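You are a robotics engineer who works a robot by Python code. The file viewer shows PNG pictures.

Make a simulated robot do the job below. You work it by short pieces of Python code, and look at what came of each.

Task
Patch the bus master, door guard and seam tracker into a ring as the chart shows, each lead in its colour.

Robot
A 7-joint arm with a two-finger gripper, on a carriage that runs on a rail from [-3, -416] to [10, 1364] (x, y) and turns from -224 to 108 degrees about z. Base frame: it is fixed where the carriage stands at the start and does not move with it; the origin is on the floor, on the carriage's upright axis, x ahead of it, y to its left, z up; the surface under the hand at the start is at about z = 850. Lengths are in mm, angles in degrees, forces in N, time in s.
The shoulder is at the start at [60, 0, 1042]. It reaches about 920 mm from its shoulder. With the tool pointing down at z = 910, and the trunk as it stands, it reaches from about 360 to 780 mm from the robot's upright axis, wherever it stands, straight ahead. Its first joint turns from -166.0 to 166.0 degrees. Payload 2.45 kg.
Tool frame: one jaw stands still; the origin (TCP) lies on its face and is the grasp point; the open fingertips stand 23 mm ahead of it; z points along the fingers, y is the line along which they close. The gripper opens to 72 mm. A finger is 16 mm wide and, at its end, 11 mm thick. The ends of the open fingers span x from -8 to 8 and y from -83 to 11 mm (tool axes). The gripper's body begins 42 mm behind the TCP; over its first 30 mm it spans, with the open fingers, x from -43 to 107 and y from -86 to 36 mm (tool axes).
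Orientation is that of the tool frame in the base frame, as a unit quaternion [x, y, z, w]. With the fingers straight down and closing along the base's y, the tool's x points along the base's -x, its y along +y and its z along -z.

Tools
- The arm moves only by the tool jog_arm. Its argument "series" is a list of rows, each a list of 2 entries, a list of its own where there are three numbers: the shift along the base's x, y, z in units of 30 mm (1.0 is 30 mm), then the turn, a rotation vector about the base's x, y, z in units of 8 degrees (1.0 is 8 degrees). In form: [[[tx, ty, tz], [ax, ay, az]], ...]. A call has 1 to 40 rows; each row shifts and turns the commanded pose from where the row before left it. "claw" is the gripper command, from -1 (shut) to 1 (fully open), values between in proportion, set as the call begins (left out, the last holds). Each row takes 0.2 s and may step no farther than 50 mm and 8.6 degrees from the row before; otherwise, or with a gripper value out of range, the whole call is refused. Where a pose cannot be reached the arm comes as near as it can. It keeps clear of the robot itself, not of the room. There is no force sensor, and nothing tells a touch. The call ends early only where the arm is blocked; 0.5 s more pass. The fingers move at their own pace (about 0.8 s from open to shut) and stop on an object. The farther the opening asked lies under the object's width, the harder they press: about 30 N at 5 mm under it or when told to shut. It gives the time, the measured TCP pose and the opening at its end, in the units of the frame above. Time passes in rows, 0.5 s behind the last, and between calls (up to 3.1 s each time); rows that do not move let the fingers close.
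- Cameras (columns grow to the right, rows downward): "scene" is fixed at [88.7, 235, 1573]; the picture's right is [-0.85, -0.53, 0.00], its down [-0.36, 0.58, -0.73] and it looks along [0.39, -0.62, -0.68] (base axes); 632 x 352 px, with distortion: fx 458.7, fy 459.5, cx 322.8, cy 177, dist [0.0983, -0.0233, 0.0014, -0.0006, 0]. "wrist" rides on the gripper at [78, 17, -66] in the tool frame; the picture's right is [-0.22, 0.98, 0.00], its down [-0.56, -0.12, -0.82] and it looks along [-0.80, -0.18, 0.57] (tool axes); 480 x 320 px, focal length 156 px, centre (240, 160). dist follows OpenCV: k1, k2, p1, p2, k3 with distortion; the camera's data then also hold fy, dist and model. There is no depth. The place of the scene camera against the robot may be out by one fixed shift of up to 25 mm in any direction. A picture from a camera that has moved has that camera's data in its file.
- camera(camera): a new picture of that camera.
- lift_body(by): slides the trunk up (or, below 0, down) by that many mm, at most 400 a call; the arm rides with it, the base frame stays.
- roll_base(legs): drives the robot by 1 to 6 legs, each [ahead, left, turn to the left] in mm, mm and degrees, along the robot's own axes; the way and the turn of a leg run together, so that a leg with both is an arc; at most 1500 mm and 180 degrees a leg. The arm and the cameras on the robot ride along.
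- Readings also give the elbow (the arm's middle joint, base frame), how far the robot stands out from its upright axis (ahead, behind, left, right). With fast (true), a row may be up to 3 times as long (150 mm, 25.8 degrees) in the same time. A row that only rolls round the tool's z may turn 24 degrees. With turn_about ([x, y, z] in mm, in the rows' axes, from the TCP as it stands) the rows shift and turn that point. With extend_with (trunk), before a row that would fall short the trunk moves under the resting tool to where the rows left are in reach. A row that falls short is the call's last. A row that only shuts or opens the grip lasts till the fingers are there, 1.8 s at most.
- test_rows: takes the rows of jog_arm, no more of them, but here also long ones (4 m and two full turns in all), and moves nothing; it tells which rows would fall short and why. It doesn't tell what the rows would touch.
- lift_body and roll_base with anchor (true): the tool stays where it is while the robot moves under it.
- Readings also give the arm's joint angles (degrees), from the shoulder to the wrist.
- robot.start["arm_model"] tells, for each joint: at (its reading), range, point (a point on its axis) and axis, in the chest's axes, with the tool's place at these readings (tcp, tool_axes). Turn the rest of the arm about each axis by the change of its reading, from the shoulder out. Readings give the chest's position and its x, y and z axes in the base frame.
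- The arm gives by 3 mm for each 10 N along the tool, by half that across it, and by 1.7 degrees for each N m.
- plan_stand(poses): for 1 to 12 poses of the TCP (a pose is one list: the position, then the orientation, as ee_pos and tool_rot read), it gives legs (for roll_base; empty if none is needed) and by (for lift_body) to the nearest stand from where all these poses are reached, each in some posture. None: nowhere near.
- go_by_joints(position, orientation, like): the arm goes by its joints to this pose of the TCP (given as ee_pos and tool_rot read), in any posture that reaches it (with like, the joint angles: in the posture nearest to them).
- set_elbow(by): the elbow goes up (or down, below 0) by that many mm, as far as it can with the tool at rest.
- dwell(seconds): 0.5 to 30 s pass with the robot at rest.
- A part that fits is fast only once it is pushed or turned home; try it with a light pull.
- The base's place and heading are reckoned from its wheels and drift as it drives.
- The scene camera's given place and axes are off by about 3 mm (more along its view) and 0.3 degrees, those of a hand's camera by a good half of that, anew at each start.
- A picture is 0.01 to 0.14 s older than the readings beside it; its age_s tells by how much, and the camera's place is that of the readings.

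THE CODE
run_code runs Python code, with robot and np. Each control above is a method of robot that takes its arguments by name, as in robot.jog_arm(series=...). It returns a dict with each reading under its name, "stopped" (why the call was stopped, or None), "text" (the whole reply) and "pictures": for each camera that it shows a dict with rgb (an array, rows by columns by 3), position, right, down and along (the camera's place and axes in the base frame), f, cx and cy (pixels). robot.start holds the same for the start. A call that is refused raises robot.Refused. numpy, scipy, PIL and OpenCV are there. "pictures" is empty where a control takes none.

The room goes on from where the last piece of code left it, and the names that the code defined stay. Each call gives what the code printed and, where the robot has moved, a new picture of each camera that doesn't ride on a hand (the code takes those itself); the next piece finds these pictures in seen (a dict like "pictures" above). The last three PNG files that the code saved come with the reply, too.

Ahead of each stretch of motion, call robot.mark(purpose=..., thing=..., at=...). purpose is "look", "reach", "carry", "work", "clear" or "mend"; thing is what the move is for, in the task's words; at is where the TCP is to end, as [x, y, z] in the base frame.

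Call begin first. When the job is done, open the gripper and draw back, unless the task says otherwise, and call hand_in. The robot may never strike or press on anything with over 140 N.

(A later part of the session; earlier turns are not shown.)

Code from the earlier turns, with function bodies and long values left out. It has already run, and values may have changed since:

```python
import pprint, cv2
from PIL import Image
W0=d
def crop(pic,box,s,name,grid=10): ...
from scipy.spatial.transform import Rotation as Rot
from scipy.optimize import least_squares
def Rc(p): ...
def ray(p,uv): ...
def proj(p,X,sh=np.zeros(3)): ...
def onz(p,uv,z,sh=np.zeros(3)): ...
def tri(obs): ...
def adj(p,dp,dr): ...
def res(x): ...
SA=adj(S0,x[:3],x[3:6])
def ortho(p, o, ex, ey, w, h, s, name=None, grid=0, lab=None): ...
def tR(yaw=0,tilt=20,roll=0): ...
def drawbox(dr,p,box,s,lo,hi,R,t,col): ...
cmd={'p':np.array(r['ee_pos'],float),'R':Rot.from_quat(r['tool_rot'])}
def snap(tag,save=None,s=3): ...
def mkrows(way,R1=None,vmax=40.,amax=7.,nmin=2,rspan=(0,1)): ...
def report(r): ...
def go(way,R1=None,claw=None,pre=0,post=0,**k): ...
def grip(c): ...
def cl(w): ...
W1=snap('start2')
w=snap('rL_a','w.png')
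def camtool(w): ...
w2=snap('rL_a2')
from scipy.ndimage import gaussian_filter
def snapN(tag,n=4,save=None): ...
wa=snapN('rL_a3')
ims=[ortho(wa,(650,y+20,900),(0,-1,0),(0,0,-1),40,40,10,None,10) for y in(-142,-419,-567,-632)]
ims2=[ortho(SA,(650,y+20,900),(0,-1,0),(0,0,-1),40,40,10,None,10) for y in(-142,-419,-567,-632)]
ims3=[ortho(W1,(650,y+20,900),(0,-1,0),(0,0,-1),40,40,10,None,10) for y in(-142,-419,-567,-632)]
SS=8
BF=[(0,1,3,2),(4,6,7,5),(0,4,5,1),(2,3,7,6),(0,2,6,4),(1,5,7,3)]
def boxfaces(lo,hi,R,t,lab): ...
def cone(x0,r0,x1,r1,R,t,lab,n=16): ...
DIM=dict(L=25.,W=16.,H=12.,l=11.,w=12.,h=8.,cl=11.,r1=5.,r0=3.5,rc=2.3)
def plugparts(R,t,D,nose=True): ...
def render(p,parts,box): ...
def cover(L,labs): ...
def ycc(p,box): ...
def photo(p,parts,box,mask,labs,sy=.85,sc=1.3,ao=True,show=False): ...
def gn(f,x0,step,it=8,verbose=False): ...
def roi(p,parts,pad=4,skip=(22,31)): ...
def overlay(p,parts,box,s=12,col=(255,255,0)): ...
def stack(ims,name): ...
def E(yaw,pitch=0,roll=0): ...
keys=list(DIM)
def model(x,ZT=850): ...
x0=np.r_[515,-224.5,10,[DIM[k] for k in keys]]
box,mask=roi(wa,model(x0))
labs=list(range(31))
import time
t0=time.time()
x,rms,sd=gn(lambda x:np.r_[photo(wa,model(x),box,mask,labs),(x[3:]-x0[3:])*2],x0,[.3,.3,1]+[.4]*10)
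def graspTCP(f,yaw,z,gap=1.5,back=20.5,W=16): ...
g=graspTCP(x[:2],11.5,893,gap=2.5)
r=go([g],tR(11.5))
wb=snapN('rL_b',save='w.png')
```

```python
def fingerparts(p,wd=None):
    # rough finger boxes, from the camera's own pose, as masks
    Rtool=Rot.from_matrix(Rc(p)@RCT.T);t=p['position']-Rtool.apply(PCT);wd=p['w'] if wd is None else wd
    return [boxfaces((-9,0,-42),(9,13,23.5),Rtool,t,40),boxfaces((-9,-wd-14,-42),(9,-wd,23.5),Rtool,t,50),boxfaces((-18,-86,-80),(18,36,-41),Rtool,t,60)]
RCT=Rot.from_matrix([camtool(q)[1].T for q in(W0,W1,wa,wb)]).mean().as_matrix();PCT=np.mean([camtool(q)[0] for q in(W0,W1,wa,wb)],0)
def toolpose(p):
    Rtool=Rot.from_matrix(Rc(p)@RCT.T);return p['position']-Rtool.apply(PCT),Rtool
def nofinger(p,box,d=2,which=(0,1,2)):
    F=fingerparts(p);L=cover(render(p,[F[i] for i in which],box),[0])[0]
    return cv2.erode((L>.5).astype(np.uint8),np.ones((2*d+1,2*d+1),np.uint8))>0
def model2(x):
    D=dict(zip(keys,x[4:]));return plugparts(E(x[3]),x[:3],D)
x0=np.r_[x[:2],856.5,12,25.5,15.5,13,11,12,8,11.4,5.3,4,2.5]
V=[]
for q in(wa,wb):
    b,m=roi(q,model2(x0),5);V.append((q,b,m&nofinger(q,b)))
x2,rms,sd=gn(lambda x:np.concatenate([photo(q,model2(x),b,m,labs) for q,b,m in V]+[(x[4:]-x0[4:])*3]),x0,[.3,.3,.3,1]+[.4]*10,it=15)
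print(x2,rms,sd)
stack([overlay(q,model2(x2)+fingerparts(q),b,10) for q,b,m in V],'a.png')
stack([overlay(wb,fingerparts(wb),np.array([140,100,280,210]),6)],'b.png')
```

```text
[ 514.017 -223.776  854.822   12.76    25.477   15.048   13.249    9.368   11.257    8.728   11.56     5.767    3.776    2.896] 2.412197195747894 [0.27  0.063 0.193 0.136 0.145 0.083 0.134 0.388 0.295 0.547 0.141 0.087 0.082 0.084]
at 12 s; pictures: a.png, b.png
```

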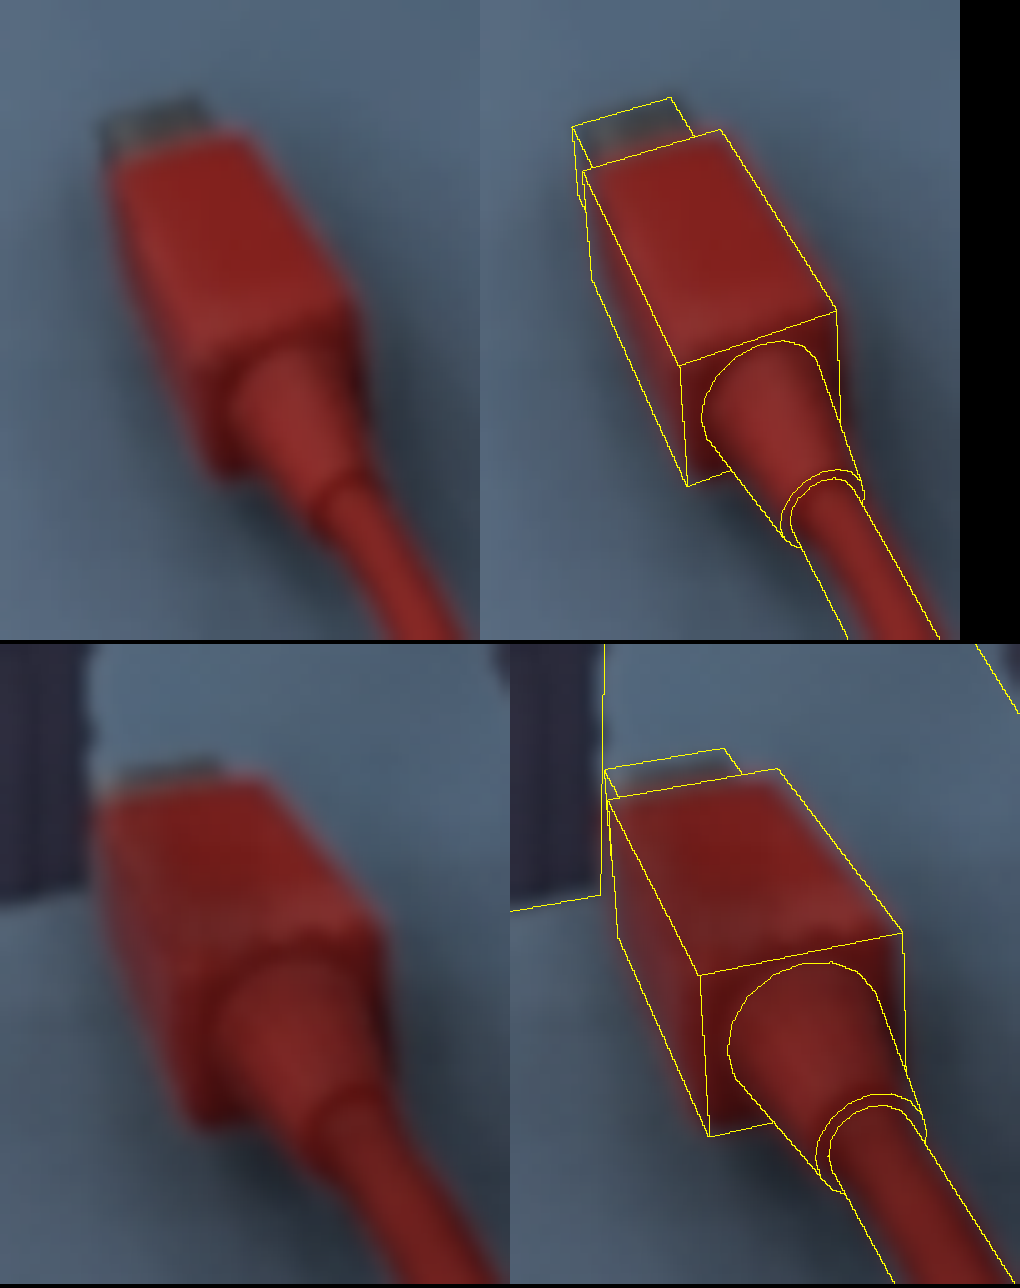

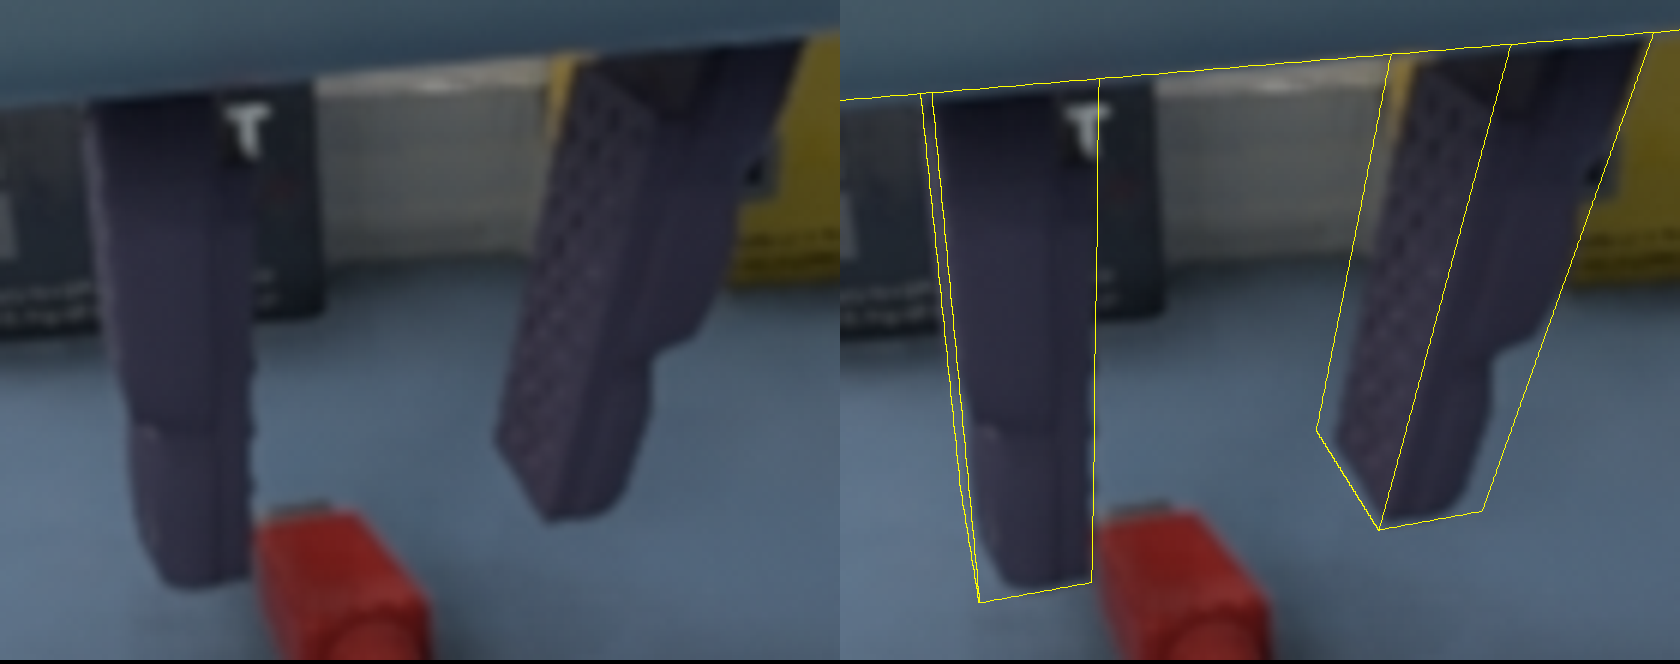

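```python
DIM=dict(zip(keys,x2[4:]));DIM['rc']=2.5
print(toolpose(wb)[0])
g=graspTCP(x2[:2],12.5,875,gap=1.3,back=20,W=15.2);print(g)
r=go([g],tR(12.5),vmax=10)
wc=snapN('rL_c')
r=grip(-1)
wd=snapN('rL_d',save='w.png')
print(toolpose(wc)[0],toolpose(wd)[0])
stack([np.hstack([np.array(crop(q,(170,70,280,170),7,None,0))[::-1,::-1] for q in(wc,wd)])],'a.png')
```

```text
[ 490.025 -215.629  892.091]
[ 492.564 -219.416  875.   ]
t 12.3 pos [491.0, -220.6, 873.8] err [-1.564 -1.184 -1.2  ] rerr [-0.046  0.066 -0.378] w 36.0 stop None
t 13.1 pos [491.0, -220.7, 874.0] err [-1.564 -1.284 -1.   ] rerr [-0.158  0.054 -0.397] w 15.2 stop None
[ 490.994 -221.345  873.718] [ 491.03  -221.402  874.011]
at 13 s; pictures: scene, w.png, a.png
```

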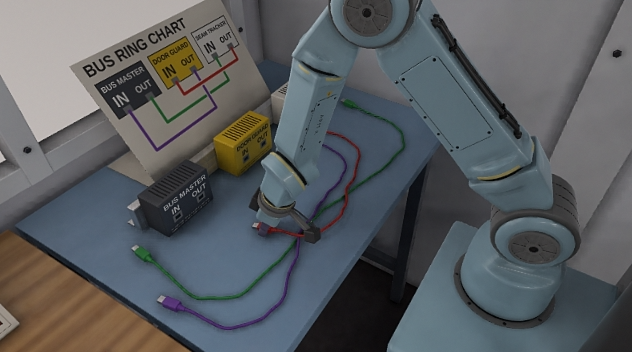

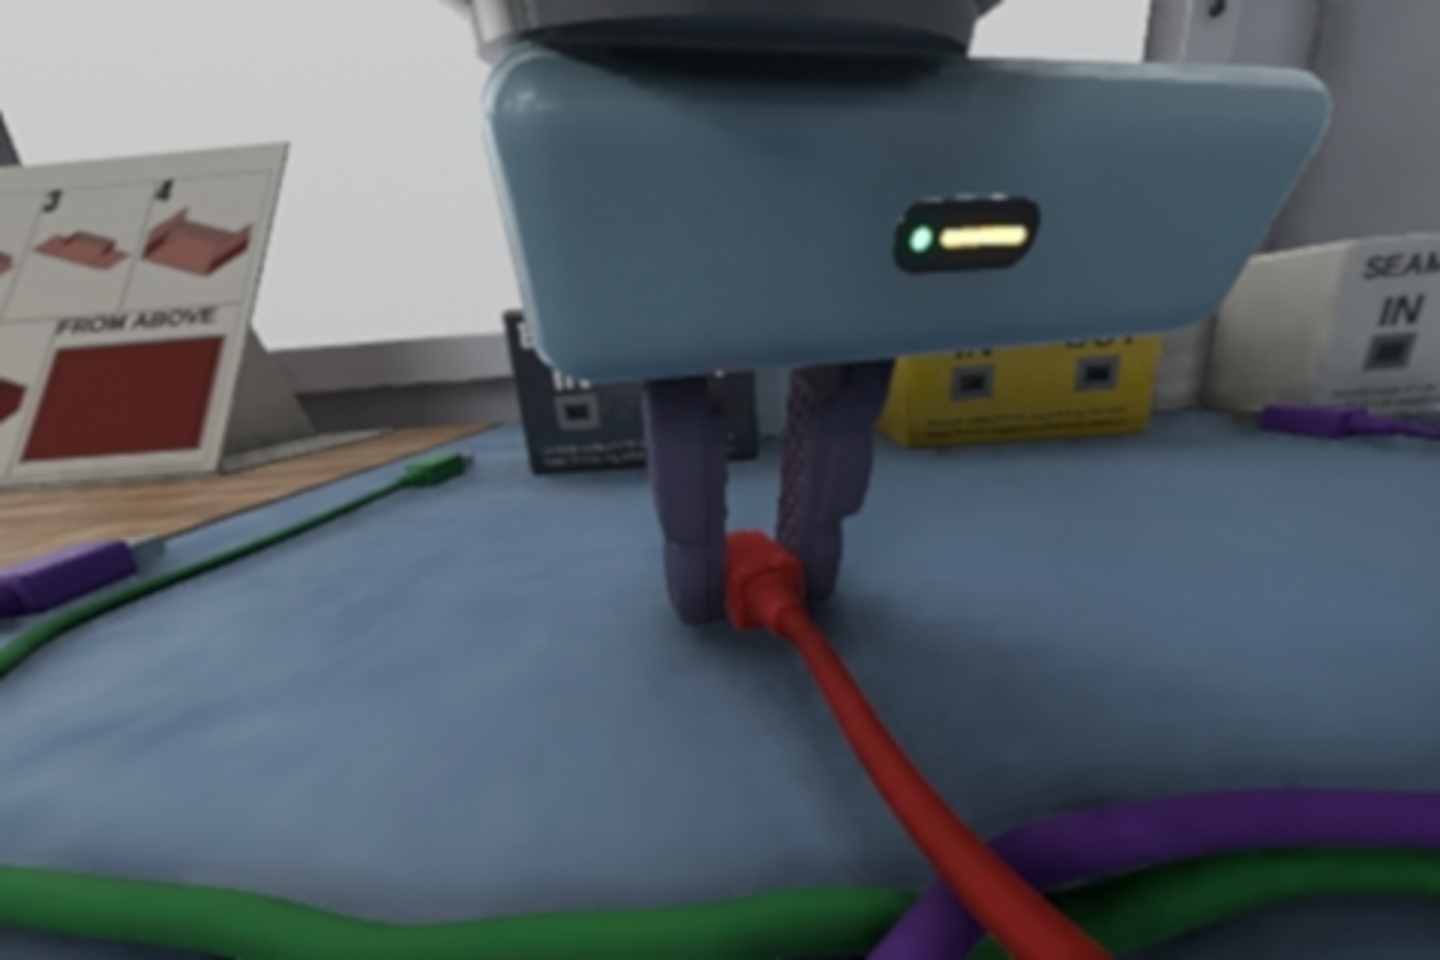

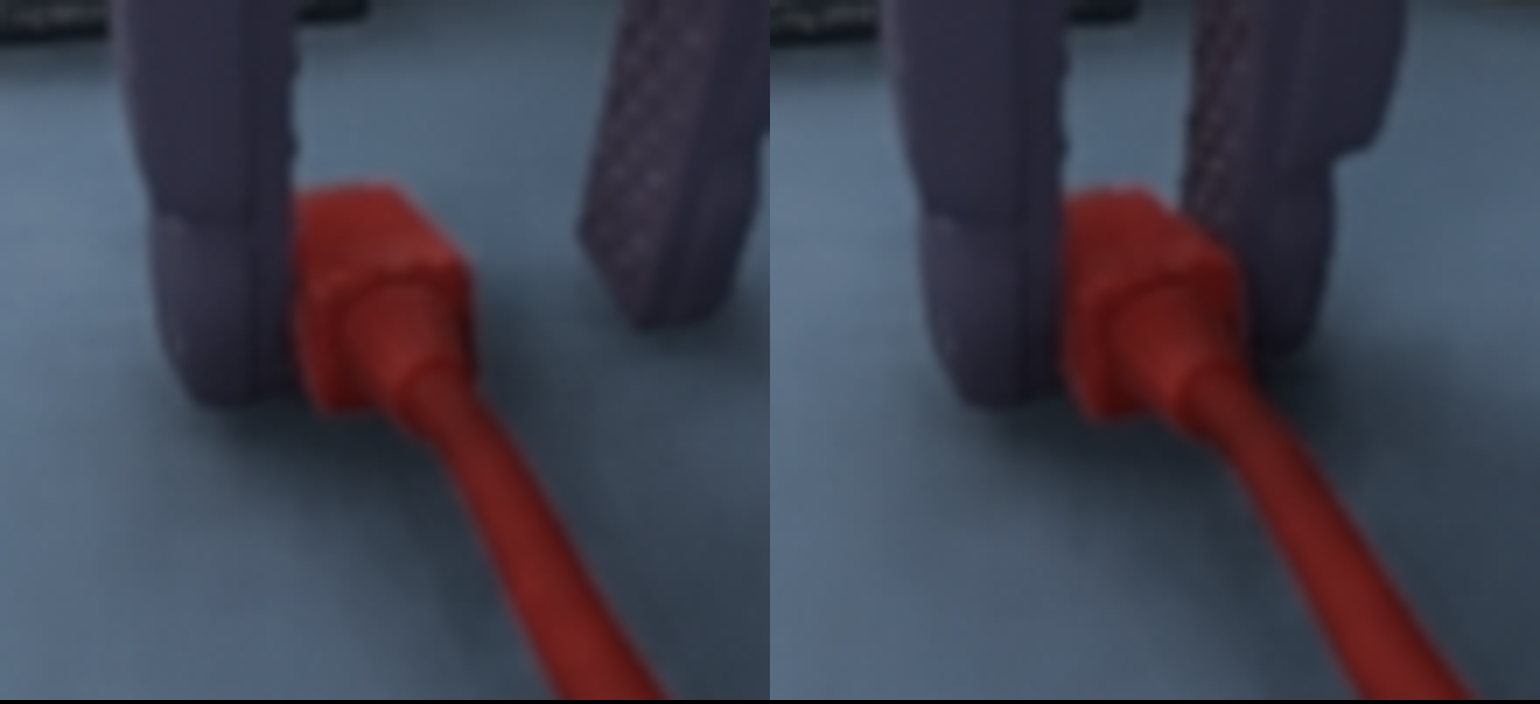

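```python
PORT={'Min':[652,-143.5,882.5],'Mout':[652,-209,882.5],'Din':[650.5,-354.5,882.5],'Dout':[650,-420,882.5],'Sin':[649,-568,882.5],'Sout':[648.5,-634,882.5]}
PD=[22.5,18.7,12.5,8.6]
def rect(c,w,h,lab): 
    c=np.array(c,float);return [(c+np.array([[0,-w/2,-h/2],[0,w/2,-h/2],[0,w/2,h/2],[0,-w/2,h/2]]),None,lab)]
def portparts(c,D=None):
    D=PD if D is None else D
    return [rect(c,D[0],D[1],1),rect(c,D[2],D[3],2)]
def fitport(p,c,free=False,extra=None,it=8):
    c=np.array(c,float);u=proj(p,c);H,W=p['rgb'].shape[:2]
    if not(8<u[0]<W-8 and 8<u[1]<H-8) or (c-p['position'])@p['along']<10: return None
    for rep in range(2):
        box,_=roi(p,portparts(c),6)
        m=cover(render(p,[rect(c+[0,0,-1.5],PD[0]+10,PD[1]+6,1)],box),[1])[0]>.5;n0=m.sum()
        if 'w' in p: m&=nofinger(p,box,2)
        if extra is not None: m&=cv2.erode((cover(render(p,extra,box),[0])[0]>.5).astype(np.uint8),np.ones((5,5),np.uint8))>0
        if m.sum()<.45*n0: return None
        sc=np.linalg.norm(c-p['position'])/p['f']*.3
        if free: x,rms,sd=gn(lambda x:photo(p,portparts([c[0],x[0],x[1]],x[2:]),box,m,[0,1,2],ao=False),np.r_[c[1:],PD],[sc]*2+[2*sc]*4,it)
        else: x,rms,sd=gn(lambda x:photo(p,portparts([c[0],x[0],x[1]]),box,m,[0,1,2],ao=False),c[1:],[sc]*2,it)
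        c[1:]=x[:2]
    return dict(c=c,uv=proj(p,c),rms=rms,sd=sd,x=x,frac=m.sum()/n0,box=box)
for nm,q in dict(W1=W1,wa=wa,wb=wb,wc=wc,wd=wd).items():
    q['ports']={}
    for k,c in PORT.items():
        o=fitport(q,c,free=nm!='W1')
        if o: print(nm,k,o['x'],round(o['rms'],2),o['sd'][:2],round(o['frac'],2));q['ports'][k]=o
```

```text
W1 Min [-142.495  881.627] 1.9 [0.46  0.629] 1.0
W1 Mout [-206.435  881.191] 2.23 [0.648 0.901] 1.0
W1 Din [-352.541  881.901] 1.17 [0.593 0.32 ] 0.57
W1 Sin [-566.193  882.727] 2.5 [0.529 0.529] 1.0
W1 Sout [-630.144  882.783] 1.34 [0.303 0.308] 1.0
wa Min [-143.066  882.209   22.349   18.27    12.274    7.593] 1.0 [0.05  0.043] 1.0
wa Dout [-420.11   882.38    21.69    17.634   11.775    7.387] 0.76 [0.054 0.045] 1.0
wa Sin [-568.118  882.497   21.292   16.938   11.382    7.657] 1.11 [0.063 0.054] 1.0
wa Sout [-632.964  882.376   21.399   16.996   11.864    7.813] 1.06 [0.062 0.052] 1.0
wb Min [-141.669  882.171   22.27    18.179   12.427    7.916] 1.04 [0.047 0.039] 1.0
wb Dout [-418.715  882.324   21.76    17.488   12.234    7.424] 1.18 [0.057 0.049] 1.0
wb Sin [-566.134  882.438   21.649   17.607   12.629    8.701] 1.24 [0.049 0.045] 1.0
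wc Min [-143.411  882.336   22.218   18.043   12.733    8.129] 1.29 [0.056 0.046] 1.0
wc Dout [-421.639  882.111   21.889   17.827   11.916    7.624] 1.29 [0.058 0.052] 1.0
wc Sin [-569.995  882.248   21.882   17.759   12.973    9.043] 1.17 [0.043 0.039] 1.0
wd Min [-143.348  882.352   22.258   18.151   12.665    7.969] 1.26 [0.056 0.048] 1.0
wd Din [-356.486  882.069   22.154   17.852   11.958    7.996] 1.24 [0.067 0.059] 1.0
wd Dout [-421.584  882.123   21.953   17.714   12.21     7.398] 1.31 [0.061 0.053] 1.0
wd Sin [-569.994  882.26    21.853   17.766   12.843    8.725] 1.07 [0.04  0.037] 1.0
at 13 s; pictures: none, as the robot has not moved
```

```python
PD=[22.,17.9,12.3,7.9]
PN=list(PORT)
def fitplug(p,x0,free=(0,1,3),D=None,pad=5,ao=True,which=(0,1,2),nose=True,it=10,prior=None):
    # x = x,y,z,yaw,pitch,roll
    D=DIM if D is None else D
    x0=np.array(x0,float);free=list(free)
    def full(v): x=x0.copy();x[free]=v;return x
    mod=lambda x:plugparts(E(*x[3:]),x[:3],D,nose)
    v=x0[free]
    for rep in range(2):
        b,m=roi(p,mod(full(v)),pad)
        if 'w' in p: m&=nofinger(p,b,2,which)
        pr=(lambda v:[]) if prior is None else (lambda v:(v-x0[free])*np.array(prior))
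        v,rms,sd=gn(lambda v:np.r_[photo(p,mod(full(v)),b,m,labs,ao=ao),pr(v)],v,np.array([.3,.3,.3,1,1,1])[free],it)
    return dict(x=full(v),rms=rms,sd=sd,box=b,parts=mod(full(v)))
for q in(wa,wb,wc):
    o=fitplug(q,[514,-223.8,855,12.5,0,0]);print(o['x'],o['rms'])
    c=o['x'][:3]+E(*o['x'][3:]).apply([-18,0,0]);q['pl']={'rL':proj(q,c)}
SA['ports']={k:fitport(SA,c) for k,c in PORT.items()}
def portxyz(g):
    # x0,yaw(row), z, half spacing, yM,yD,yS
    return {k:np.array([g[0]+np.radians(g[1])*(y+400),y,g[2]]) for k,y in zip(PN,[g[4]+g[3],g[4]-g[3],g[5]+g[3],g[5]-g[3],g[6]+g[3],g[6]-g[3]])}
G=np.array([650.3,.42,882.3,32.6,-175.5,-387.5,-600.])
PL={'rL':np.array([496.4,-227.7,855.])}
def bundle(views,verbose=True):
    global G
    pk=list(PL);n=len(views)
    def unpack(x): return x[:7],x[7:13],x[13:13+3*len(pk)].reshape(-1,3),x[13+3*len(pk):].reshape(-1,6)
    def res(x):
        g,e,pl,dv=unpack(x);P=portxyz(g);r=[e[:3]/1.2,e[3:]/.15,(pl[:,2]-pl[:,2].mean())/.2]
        for q,d in zip(views,dv):
            Rq=Rc(q);c=adj(q,d[:3]+Rq@e[:3],d[3:]+Rq@e[3:]);r+=[d[:3]/.7,d[3:]/.1]
            for k,o in q.get('ports',{}).items():
                if o: r.append((proj(c,P[k])-o['uv'])/(.12+.12*(o['frac']<.8)+.15*(q is W1)))
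            for k,uv in q.get('pl',{}).items(): r.append((proj(c,pl[pk.index(k)])-uv)/.3)
        return np.concatenate(r)
    o=least_squares(res,np.r_[G,np.zeros(6),np.ravel([PL[k] for k in pk]),np.zeros(6*n)],loss='soft_l1',f_scale=2.)
    g,e,pl,dv=unpack(o.x);sd=np.sqrt(np.diag(np.linalg.inv(o.jac.T@o.jac)));G=g
    for k,v in zip(pk,pl):PL[k]=v
    for q,d in zip(views,dv):
        Rq=Rc(q);q['ba']=adj(q,d[:3]+Rq@e[:3],d[3:]+Rq@e[3:]);q['ba'].pop('ba',None);q['d']=d
    if verbose:
        print('cost',o.cost,len(o.fun)-len(o.x),'G',g,'\nsd',sd[:7],'ext',e,'\nplugs',pl,sd[13:16])
        for q,d in list(zip(views,dv))[-6:]:
            t=toolpose(adj(q,d[:3],d[3:]))[0]
            print(q['tag'],'d',d,'true-read',t-q['tcp'],'true-cmd',t-q['cp'] if 'cp' in q else None)
    return e
VIEWS=[W1,wa,wb,wc,wd]
bundle(VIEWS);print(portxyz(G))
print({k:o['c'] for k,o in SA['ports'].items()})
```

```text
[ 513.864 -224.252  855.      12.667    0.       0.   ] 2.0294236395337326
[ 513.814 -223.339  855.      12.767    0.       0.   ] 2.4934373312422795
[ 513.523 -226.207  855.      13.368    0.       0.   ] 3.186658717362131
cost 10.699282199512133 35 G [ 648.163    0.258  882.267   32.246 -176.258 -386.773 -598.626] 
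sd [1.601 0.213 1.375 0.169 1.537 1.634 2.189] ext [-0.171 -0.018  0.409  0.072 -0.036 -0.015] 
plugs [[ 495.233 -228.89   855.532]] [1.783 1.323 1.59 ]
start2 d [-0.148 -0.149 -0.095 -0.017  0.035 -0.018] true-read [-0.668 -0.146  0.75 ] true-cmd None
rL_a3 d [-0.302 -0.406 -0.088  0.008  0.039  0.064] true-read [-0.551 -0.365 -0.322] true-cmd [ 0.349 -0.665  2.378]
rL_b d [-0.424 -1.133  0.161  0.015  0.013 -0.045] true-read [-0.706 -0.428 -0.469] true-cmd [-0.712  1.009 -0.769]
rL_c d [ 0.528  1.208 -0.079 -0.01  -0.04  -0.044] true-read [ 0.549  0.384 -0.095] true-cmd [-1.015 -0.8   -1.295]
rL_d d [ 0.367  0.541  0.102 -0.003 -0.013  0.038] true-read [ 0.403 -0.1    0.134] true-cmd [-1.162 -1.384 -0.866]
{'Min': array([ 649.314, -144.012,  882.267]), 'Mout': array([ 649.024, -208.504,  882.267]), 'Din': array([ 648.368, -354.527,  882.267]), 'Dout': array([ 648.077, -419.019,  882.267]), 'Sin': array([ 647.415, -566.38 ,  882.267]), 'Sout': array([ 647.125, -630.872,  882.267])}
{'Min': array([ 652.   , -142.858,  881.313]), 'Mout': array([ 652.   , -207.533,  880.578]), 'Din': array([ 650.5  , -353.86 ,  880.998]), 'Dout': array([ 650.   , -418.205,  881.124]), 'Sin': array([ 649.   , -564.997,  881.139]), 'Sout': array([ 648.5  , -628.848,  881.197])}
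at 13 s; pictures: none, as the robot has not moved
```

```python
def fingers2(p,wd=None):
    Rtool=Rot.from_matrix(Rc(p)@RCT.T);t=p['position']-Rtool.apply(PCT);wd=p['w'] if wd is None else wd
    return boxfaces((-8,-wd-11.5,-42),(8,-wd-.5,23),Rtool,t,31),boxfaces((-8,0,-42),(8,12,23),Rtool,t,37)
def held(p,x0,free=(0,1,2,4),prior=None,D=None,pad=4,it=12,bg=[],sy=.85,sc=1.3):
    D=DIM if D is None else D
    x0=np.array(x0,float);free=list(free);fm,ff=fingers2(p)
    def full(v): x=x0.copy();x[free]=v;return x
    pm=lambda x:plugparts(E(*x[3:]),x[:3],D)
    mod=lambda x:bg+[fm]+pm(x)+[ff]
    v=x0[free];lb=list(range(43))+sorted({l for F in bg for _,_,l in F})
    for rep in range(2):
        b,m=roi(p,pm(full(v)),pad);m&=nofinger(p,b,1,(0,))
        pr=(lambda v:[]) if prior is None else (lambda v:(v-x0[free])*np.array(prior))
        v,rms,sd=gn(lambda v:np.r_[photo(p,mod(full(v)),b,m,lb,sy,sc),pr(v)],v,np.array([.4,.3,.3,1,1,1])[free],it)
    return dict(x=full(v),rms=rms,sd=sd,box=b,parts=mod(full(v)))
ims=[]
for q,fr in((wc,(0,1,2,3)),(wd,(0,1,2)),(wd,(0,1,2,4)),(wd,(0,1,2,3,4,5))):
    t,Rq=toolpose(q['ba'])
    o=held(q['ba'],[513,-225,855.5,12.3,0,0],fr);print(o['x'],o['rms'],o['sd'],'tool',Rq.inv().apply(o['x'][:3]-t))
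    ims.append(overlay(q['ba'],o['parts'],o['box'],8))
print(toolpose(wd['ba'])[1].as_euler('ZYX',degrees=True),(toolpose(wd['ba'])[1]*tR().inv()).as_euler('ZYX',degrees=True))
stack([np.hstack([i[:380] for i in ims[:2]]),np.hstack([i[:380] for i in ims[2:]])],'a.png')
```

```text
[ 519.861 -225.971  852.282   13.507    0.       0.   ] 2.821880144146905 [0.504 0.124 0.252 0.276] tool [-17.435 -11.326  28.778]
[ 523.419 -226.998  849.939   12.3      0.       0.   ] 3.7928141009710132 [0.706 0.094 0.371] tool [-19.785 -12.563  32.59 ]
[ 515.715 -226.155  852.569   12.3      4.573    0.   ] 3.4482119142620786 [0.86  0.103 0.388 0.327] tool [-13.765 -10.111  27.619]
[ 516.303 -224.021  853.252   17.989    1.975    1.259] 2.8975350751867825 [0.744 0.213 0.333 0.396 0.389 1.037] tool [-14.96   -8.148  27.328]
[-167.852   19.897  179.91 ] [12.178  0.103  0.085]
at 13 s; pictures: a.png
```

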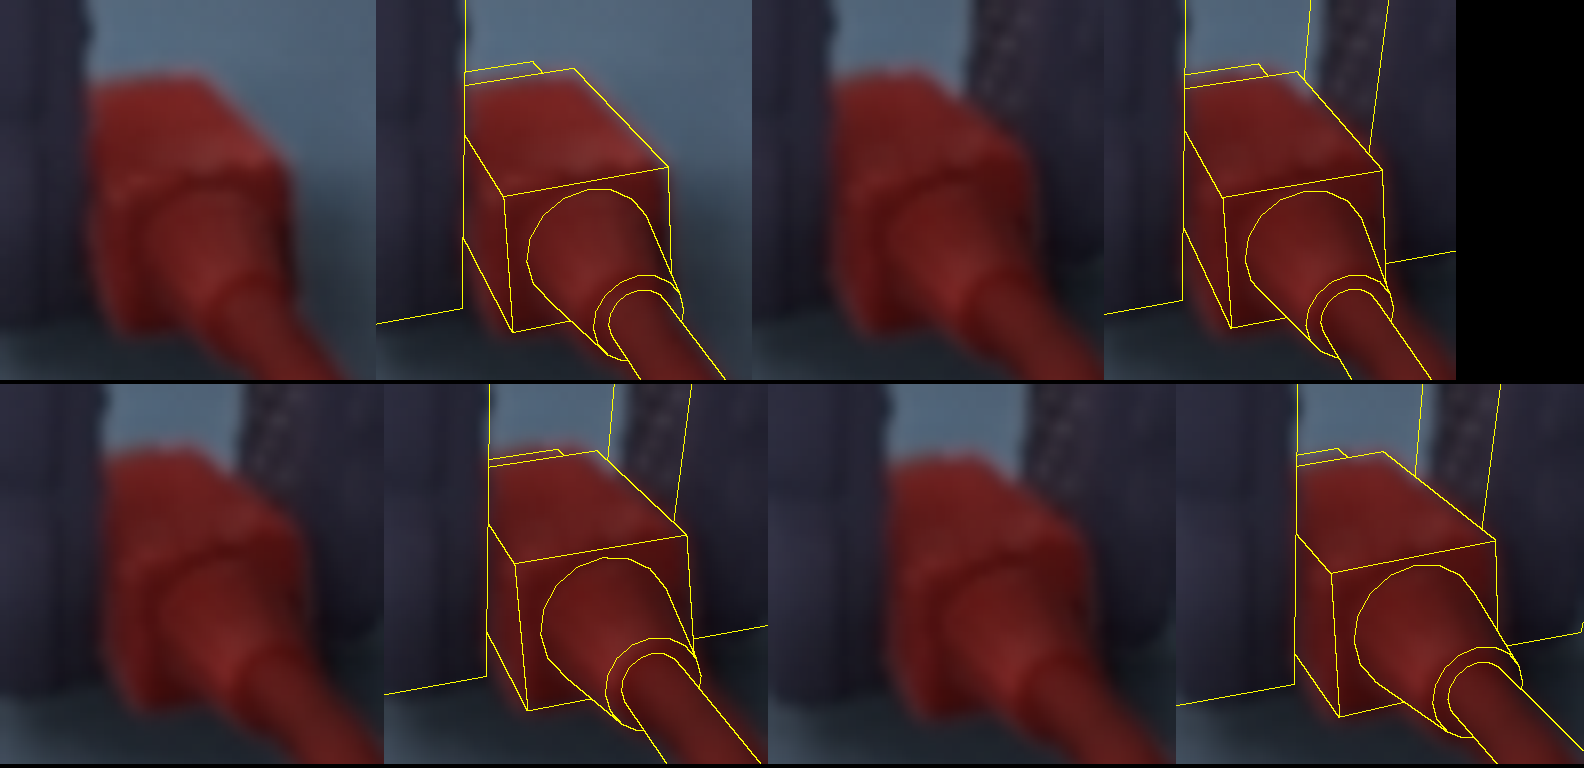

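```python
from scipy.spatial import ConvexHull
# rounded box topology
def _topo():
    pts=[];sg=[];nr=[]
    base=[(1,0,0),(0,1,0),(0,0,1),(1,1,0),(1,0,1),(0,1,1),(1,1,1)]
    for s in [(a,b,c) for a in(-1,1) for b in(-1,1) for c in(-1,1)]:
        for n in base:
            n=np.array(n)/np.linalg.norm(n)*s;sg.append(s);nr.append(n)
    sg=np.array(sg,float);nr=np.array(nr);V=sg*5+nr*2;H=ConvexHull(V);F={}
    for sx,e in zip(H.simplices,H.equations):F.setdefault(tuple(np.round(e[:3],4)+0.),set()).update(sx)
    out=[]
    for n,ix in F.items():
        ix=list(ix);n=np.array(n);c=V[ix].mean(0);a=V[ix[0]]-c;b=np.cross(n,a)
        ix.sort(key=lambda i:np.arctan2((V[i]-c)@b,(V[i]-c)@a));out.append((np.array(ix),n))
    return sg,nr,out
SG,NR,RF=_topo();RN=np.array([n for _,n in RF]);print(len(RF))
NC=20;_a=np.arange(NC)*2*np.pi/NC;_am=_a+np.pi/NC
CF=[np.array([i,(i+1)%NC,NC+(i+1)%NC,NC+i]) for i in range(NC)]+[np.arange(NC)]
CN=np.vstack([np.c_[np.zeros(NC),np.cos(_am),np.sin(_am)],[-1,0,0]])
# labels: 0 bg,1-6 nose,10..body,150..cone,175..cable,200.. fingers, 220.. port
def mesh_cone(x0,r0,x1,r1):
    V=np.vstack([np.c_[np.full(NC,x0),r0*np.cos(_a),r0*np.sin(_a)],np.c_[np.full(NC,x1),r1*np.cos(_a),r1*np.sin(_a)]])
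    N=CN.copy();N[:-1,0]=-(r1-r0)/(x1-x0);return V,CF,N
BN=np.array([[-1,0,0],[1,0,0],[0,-1,0],[0,1,0],[0,0,-1],[0,0,1]],float);BFi=[np.array(f) for f in BF]
def mesh_box(lo,hi): return np.array([[a,b,c] for a in(lo[0],hi[0]) for b in(lo[1],hi[1]) for c in(lo[2],hi[2])],float),BFi,BN
def place(m,R,t,lab): M=R.as_matrix();return (m[0]@M.T+t,m[1],m[2]@M.T,lab)
RFi=[f for f,_ in RF]
def plug3(x,D,cab=(0,0)):
    R=E(*x[3:6]);t=np.array(x[:3]);rr=D['rr'];h=np.array([D['L'],D['W'],D['H']])/2
    body=(SG*(h-rr)+NR*rr-[h[0],0,0],RFi,RN);e=-D['L']-D['cl']
    return [place(mesh_box((0,-D['w']/2,-D['h']/2),(D['l'],D['w']/2,D['h']/2)),R,t,1),place(body,R,t,10),place(mesh_cone(e,D['r0'],-D['L'],D['r1']),R,t,150),
            place(mesh_cone(-20,D['rc'],0,D['rc']),R*E(*cab),t+R.apply([e,0,0]),175)]
def render3(p,parts,box):
    w,h=box[2]-box[0],box[3]-box[1];L=np.zeros((h*SS,w*SS),np.uint8)
    for V,F,N,lab in parts:
        U=np.round(np.clip((proj(p,V)-box[:2]+.5)*SS-.5,-5e4,5e4)*16).astype(np.int32)
        d=((p['position']-V[[f[0] for f in F]])*N).sum(1)
        for i in np.nonzero(d>0)[0]: cv2.fillConvexPoly(L,U[F[i]],int(lab+i),cv2.LINE_8,4)
    return L
def _lut():
    cols=[]
    def col(ix,v=1): c=np.zeros(256,np.float32);c[ix]=v;cols.append(c)
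    col([0]);col(list(range(1,6)));col([6])
    ib=np.arange(10,10+len(RF));n=RN
    for v in(1,n[:,0],n[:,1],n[:,2],n[:,0]**2,n[:,2]**2,n[:,1]*n[:,2],n[:,0]*n[:,2]):col(ib,v)
    for l in(150,175):
        ic=np.arange(l,l+NC);n=CN[:-1]
        for v in(1,n[:,1],n[:,2],n[:,2]**2):col(ic,v)
        col([l+NC])
    col(list(range(200,206)));col([203]);col(list(range(210,216)));col([220]);col([221])
    return np.array(cols)
LUT=_lut()
def photo3(p,parts,box,mask,sy=.85,sc=1.3,ao=True,show=False):
    L=render3(p,parts,box);present=np.bincount(L.ravel(),minlength=256)>0
    use=[i for i in range(len(LUT)) if i==0 or np.any(LUT[i][present]!=0)]
    C=[cv2.resize(cv2.LUT(L,LUT[i]),None,fx=1/SS,fy=1/SS,interpolation=cv2.INTER_AREA) for i in use]
    I=ycc(p,box);h,w=I.shape[:2];yy,xx=np.mgrid[-1:1:h*1j,-1:1:w*1j].astype(np.float32)
    B=C+[C[0]*xx,C[0]*yy]
    if ao:
        for s in(2.,5.):
            g=cv2.GaussianBlur(1-C[0],(0,0),s)*C[0];B+=[g,g*yy]
    out=[];M=np.zeros_like(I);B=np.array(B)
    # the nose is grey: its chroma is fixed
    for ch,s in(([0],sy),([1,2],sc)):
        A=np.array([cv2.GaussianBlur(b,(0,0),s) for b in B]);Am=A[:,mask].T.astype(float);y=I[mask][:,ch]
        mu=np.array([128.,128.]) if ch!=[0] else y.mean(0)
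        reg=np.full(len(B),2e-2)
        if ch!=[0]:
            for j,i in enumerate(use):
                if i in(1,2):reg[j]=1e4
        c=np.linalg.solve(Am.T@Am+np.diag(reg),Am.T@(y-mu))
        out.append((Am@c+mu-y).ravel())
        if show:M[...,ch]=np.einsum('khw,kc->hwc',A,c)+mu
    if show: return np.clip(cv2.cvtColor(M/255,cv2.COLOR_YCrCb2RGB)*255,0,255).astype(np.uint8)*mask[...,None]
    return np.concatenate(out)
def roi3(p,parts,pad=4):
    U=proj(p,np.vstack([P[0] for P in parts[:3]]));H,W=p['rgb'].shape[:2]
    box=np.r_[np.maximum(np.floor(U.min(0))-pad-3,0),np.minimum(np.ceil(U.max(0))+pad+4,[W,H])].astype(int)
    m=np.zeros((box[3]-box[1],box[2]-box[0]),np.uint8)
    cv2.fillConvexPoly(m,cv2.convexHull(np.round(U-box[:2]).astype(np.int32)),1)
    return box,cv2.dilate(m,cv2.getStructuringElement(cv2.MORPH_ELLIPSE,(2*pad+1,2*pad+1)))>0
def fing3(p):
    t,Rt_=toolpose(p);wd=p['w']
    return place(mesh_box((-8,-wd-11.5,-42),(8,-wd-.8,23)),Rt_,t,200),place(mesh_box((-8,0,-42),(8,12,23)),Rt_,t,210)
def withf(p,parts,bg=[]): fm,ff=fing3(p);return bg+[fm]+parts+[ff]
GRP=np.zeros(256,np.uint8);GRP[1:7]=np.arange(1,7);GRP[10:10+len(RF)]=10+np.argmax(np.abs(RN)+[0,1e-3,2e-3],1);GRP[150:170]=20;GRP[170]=21;GRP[175:196]=22;GRP[200:206]=30;GRP[210:216]=31;GRP[220]=40;GRP[221]=41
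def view3(p,parts,box,mask,s=8):
    im=np.array(crop(p,tuple(int(b) for b in box),s,None,0));L=cv2.resize(GRP[render3(p,parts,box)],im.shape[1::-1],interpolation=cv2.INTER_NEAREST)
    e=np.zeros(L.shape,bool);e[1:]|=L[1:]!=L[:-1];e[:,1:]|=L[:,1:]!=L[:,:-1];raw=im.copy();im[e]=(255,255,0)
    M=cv2.resize(photo3(p,parts,box,mask,show=True),im.shape[1::-1],interpolation=cv2.INTER_CUBIC)
    return np.clip(np.hstack([a[::-1,::-1] for a in(raw,im,M)])*1.4,0,255).astype(np.uint8)
D3=dict(L=26.,W=16.,H=14.,rr=1.8,l=10.,w=11.5,h=7.2,cl=11.5,r1=5.6,r0=3.7,rc=2.5);k3=list(D3)
VV=[]
xa=np.array([513.3,-224.8,855.5,12.8,0,0])
for q in(wa,wb,wc):
    q=q['ba'];b,m=roi3(q,plug3(xa,D3),4);VV.append((q,b,m&nofinger(q,b,1,(0,))))
def un(v,i):
    x=np.r_[v[:4],0,0];x[:3]+=np.r_[v[17+3*i:20+3*i]];return plug3(x,dict(zip(k3,v[6:17])),v[4:6])
v0=np.r_[xa[:4],0,0,[D3[k] for k in k3],np.zeros(9)]
t0=time.time()
v,rms,sd=gn(lambda v:np.concatenate([photo3(q,withf(q,un(v,i)),b,m) for i,(q,b,m) in enumerate(VV)]+[(v[6:17]-v0[6:17])*3,v[17:]*40]),v0,[.3,.3,.3,1,3,3]+[.4]*11+[.3]*9,it=12)
print(v[:6],dict(zip(k3,v[6:17].round(2))),v[17:],rms,time.time()-t0)
stack([view3(q,withf(q,un(v,i)),b,m) for i,(q,b,m) in enumerate(VV)],'a.png')
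```

```text
78
[ 515.872 -225.02   854.065   12.194   11.514  -17.953] {'L': np.float64(28.09), 'W': np.float64(16.84), 'H': np.float64(14.26), 'rr': np.float64(2.56), 'l': np.float64(9.53), 'w': np.float64(11.88), 'h': np.float64(7.16), 'cl': np.float64(9.96), 'r1': np.float64(6.51), 'r0': np.float64(3.72), 'rc': np.float64(3.18)} [-0.172  0.143 -0.078  0.088  0.163 -0.049  0.065 -0.305  0.15 ] 2.289360562244613 31.41289710998535
at 13 s; pictures: a.png
```

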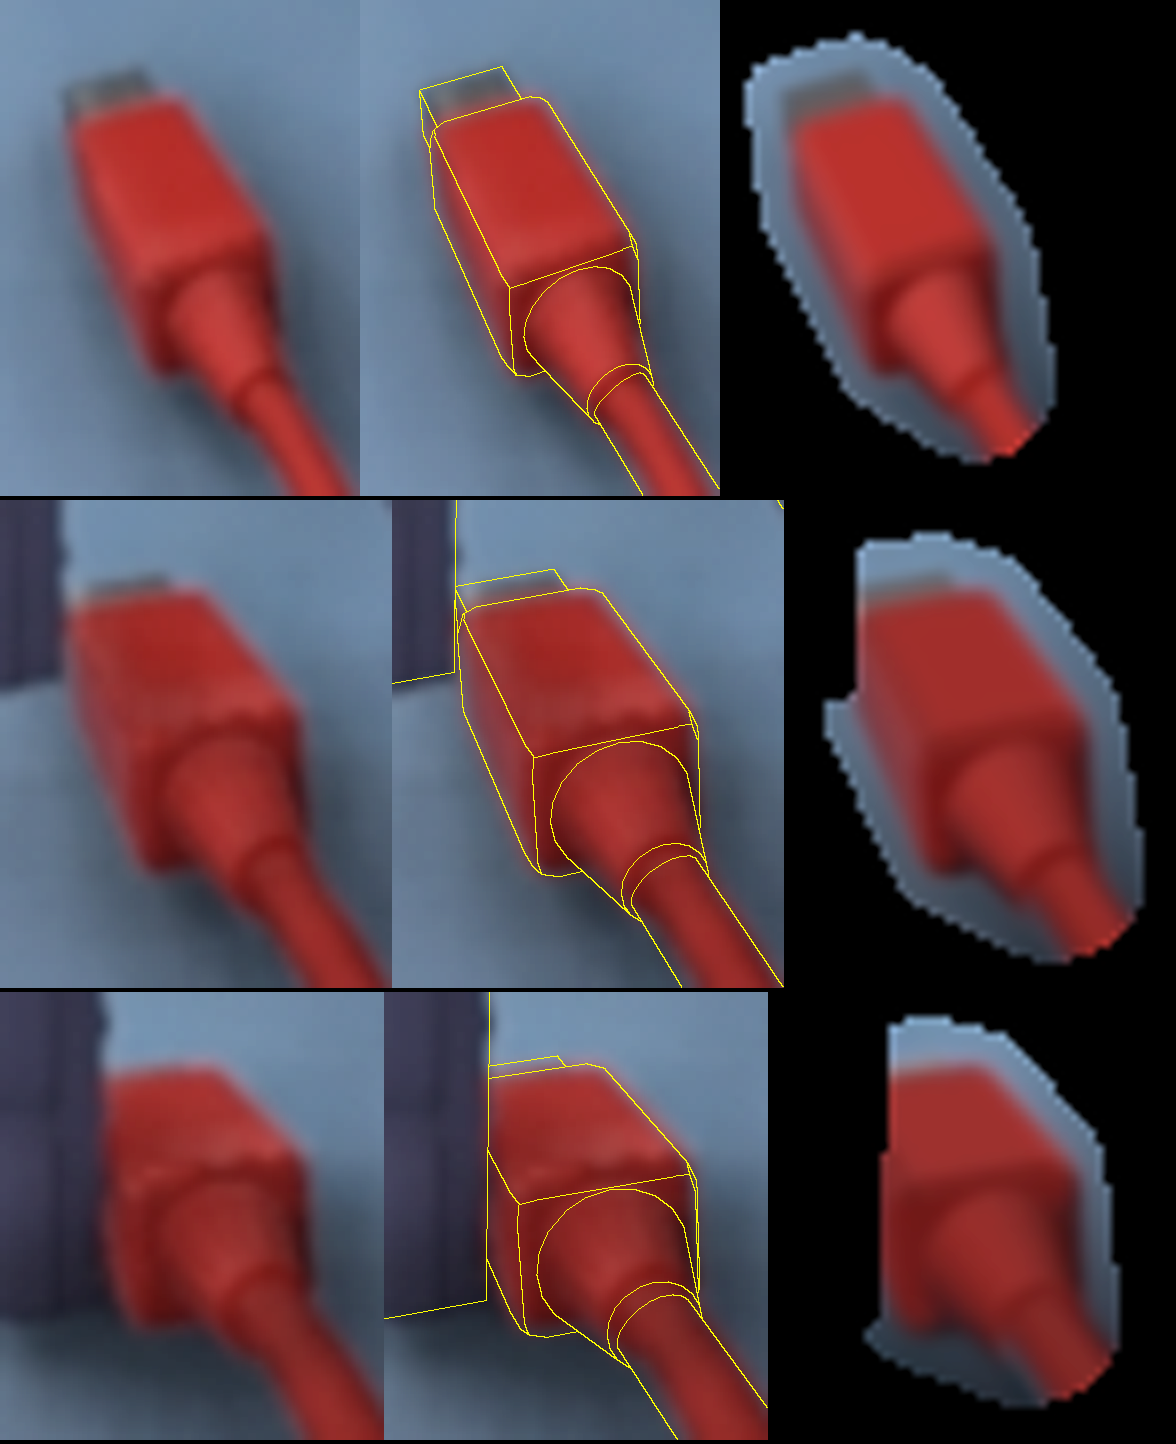

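```python
import matplotlib; matplotlib.use('Agg'); import matplotlib.pyplot as plt
def redn(p,box):
    I=p['rgb'][box[1]:box[3],box[0]:box[2]].astype(float);return (I[...,0]-I[...,1])
box=(200,100,250,155)
fig,ax=plt.subplots(1,3,figsize=(18,7))
for a,q in zip(ax,(wc,wd)):
    a.imshow(np.clip(q['rgb'][box[1]:box[3],box[0]:box[2]]*1.8,0,255).astype(np.uint8),interpolation='lanczos',extent=(box[0]-.5,box[2]-.5,box[3]-.5,box[1]-.5));a.invert_xaxis();a.invert_yaxis()
for q,c in((wc,'b'),(wd,'r')):
    ax[2].contour(np.arange(box[0],box[2]),np.arange(box[1],box[3]),redn(q,box),[30],colors=c)
ax[2].invert_xaxis();ax[2].set_aspect(1);ax[2].grid();plt.tight_layout();plt.savefig('a.png');plt.close()
```

```text
Traceback (most recent call last):
  File "code20", line 2, in <module>
    import matplotlib; matplotlib.use('Agg'); import matplotlib.pyplot as plt
    ^^^^^^^^^^^^^^^^^
ModuleNotFoundError: No module named 'matplotlib'
at 13 s; pictures: none, as the robot has not moved
```

```python
def redn(p,box):
    I=p['rgb'][box[1]:box[3],box[0]:box[2]].astype(np.float32);return (I[...,0]-I[...,1])
def cmpv(qs,box,f=redn,th=30,s=12,gain=1.8):
    ims=[np.clip(np.array(crop(q,box,s,None,0))*gain,0,255).astype(np.uint8) for q in qs];c=np.zeros_like(ims[0])
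    c[::5*s]=60;c[:,::5*s]=60
    for q,col in zip(qs,[(80,160,255),(255,80,80),(80,255,80),(255,255,0)]):
        m=cv2.resize(f(q,box),None,fx=s,fy=s,interpolation=cv2.INTER_CUBIC)>th
        cv2.drawContours(c,cv2.findContours(m.astype(np.uint8),cv2.RETR_LIST,cv2.CHAIN_APPROX_NONE)[0],-1,col,1)
    return np.hstack([i[::-1,::-1] for i in ims+[c]])
stack([cmpv([wc,wd],(200,100,250,155))],'a.png')
```

```text
at 13 s; pictures: a.png
```

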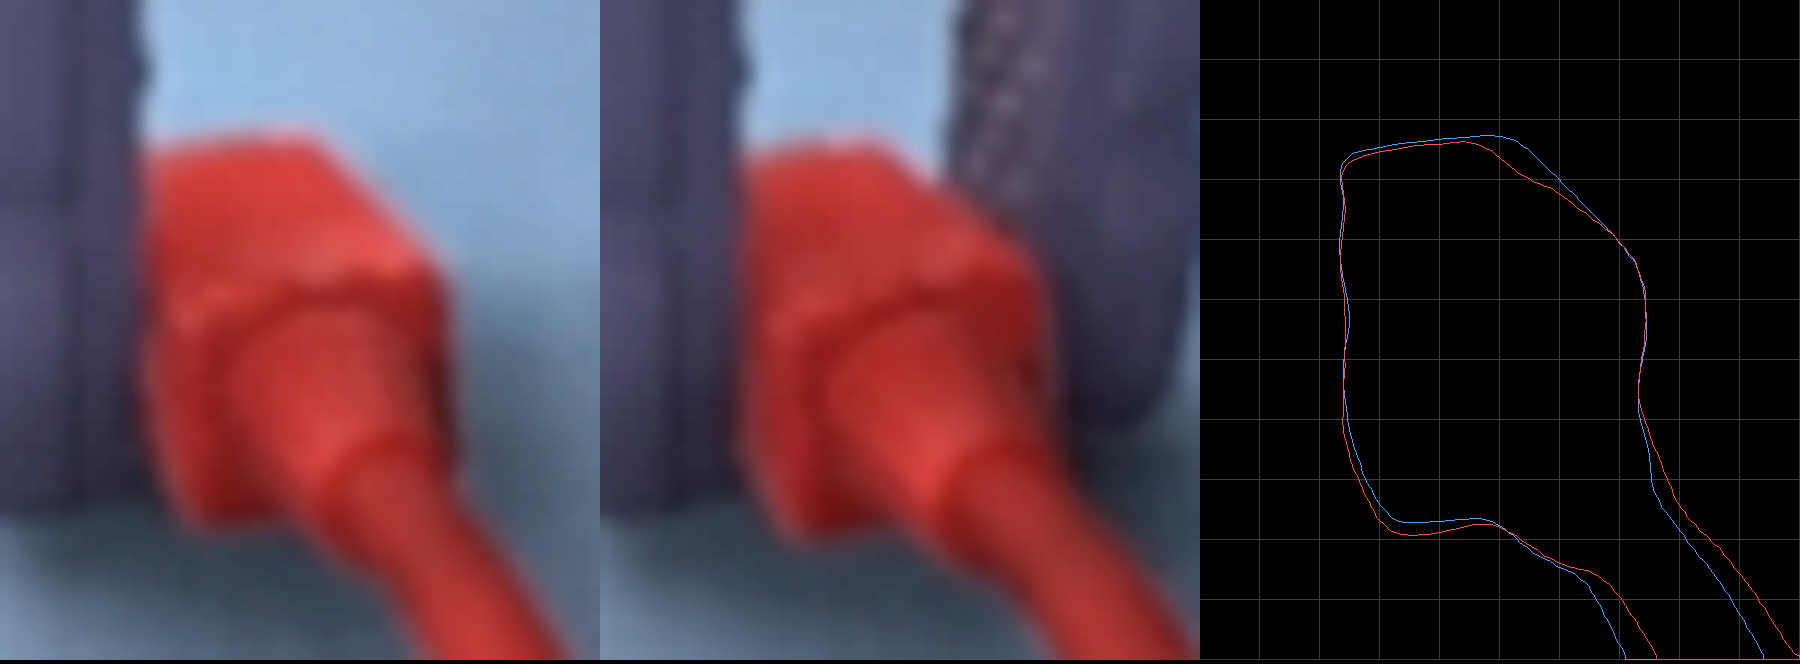

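```python
k4=['L','W','H','l','cl','r1','r0'];D3.update(rr=1.5,w=11.6,h=7.2,rc=2.6)
def un(v,i):
    x=np.r_[v[:4],0,0];x[:3]+=v[13+3*i:16+3*i];D=dict(D3);D.update(zip(k4,v[6:13]));return plug3(x,D,v[4:6])
v0=np.r_[xa[:4],3,-5,[D3[k] for k in k4],np.zeros(9)]
v,rms,sd=gn(lambda v:np.concatenate([photo3(q,withf(q,un(v,i)),b,m) for i,(q,b,m) in enumerate(VV)]+[(v[6:13]-v0[6:13])*3,v[13:]*40,[(v[2]-855.3)*60]]),v0,[.3,.3,.3,1,3,3]+[.4]*7+[.3]*9,it=12)
print(v[:6],dict(zip(k4,v[6:13].round(2))),v[13:],rms)
D3.update(zip(k4,map(float,v[6:13])))
def fit3(p,x0,free=(0,1,2,3,4,5,6,7),prior=None,bg=[],pad=4,it=12,ao=True,extra=None,reps=2):
    x0=np.r_[x0,np.zeros(8-len(x0))].astype(float);free=list(free)
    def full(v): x=x0.copy();x[free]=v;return x
    pm=lambda x:plug3(x,D3,x[6:8]);v=x0[free]
    pw=np.array([0,0,0,0,0,0,.3,.3] if prior is None else prior,float)[free]
    for rep in range(reps):
        b,m=roi3(p,pm(full(v)),pad);m&=nofinger(p,b,1,(0,))
        f=lambda v:np.r_[photo3(p,withf(p,pm(full(v)),bg),b,m,ao=ao),(v-x0[free])*pw,[] if extra is None else extra(full(v))]
        v,rms,sd=gn(f,v,np.array([.4,.3,.3,1,1,1,3,3])[free],it)
    P=withf(p,pm(full(v)),bg)
    return dict(x=full(v),rms=rms,sd=sd,im=view3(p,P,b,m))
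ims=[]
for q,fr in((wa,(0,1,3,4,5,6,7)),(wb,(0,1,3,4,5,6,7)),(wc,(0,1,3,4,5,6,7)),(wd,(0,1,3,4,5,6,7)),(wd,range(8))):
    o=fit3(q['ba'],np.r_[v[:4],0,0],fr);t,Rq=toolpose(q['ba']);print(o['x'],o['rms'],'tool',Rq.inv().apply(o['x'][:3]-E(*o['x'][3:6]).apply([13,0,0])-t));ims.append(o['im'])
stack(ims[2:],'a.png')
```

```text
[ 513.665 -224.999  855.252   12.364    4.575   -3.29 ] {'L': np.float64(26.69), 'W': np.float64(16.02), 'H': np.float64(13.3), 'l': np.float64(9.6), 'cl': np.float64(10.22), 'r1': np.float64(6.11), 'r0': np.float64(3.37)} [-0.241  0.164  0.194  0.194  0.143 -0.164  0.046 -0.308 -0.044] 2.329788732886939
[ 514.367 -224.803  855.252   12.726   -1.902   -0.091    7.276   -7.272] 1.775799438789818 tool [  4.089 -12.525  85.852]
[ 513.474 -224.823  855.252   12.225    0.524   -0.757    6.211   -4.308] 2.2347054371398603 tool [  4.349 -12.533  37.301]
[ 512.708 -225.454  855.252   11.596    1.971    0.311   -9.487   20.482] 2.4722580255498494 tool [ 0.098 -9.192 18.812]
[ 512.555 -223.447  855.252   18.279    1.674   -0.628  -18.97    24.265] 3.0572189315084435 tool [-0.29  -8.174 19.487]
[ 512.822 -223.409  855.129   18.104    1.572   -0.385  -18.819   24.49 ] 3.037243866620762 tool [-0.489 -8.153 19.714]
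at 13 s; pictures: a.png
```

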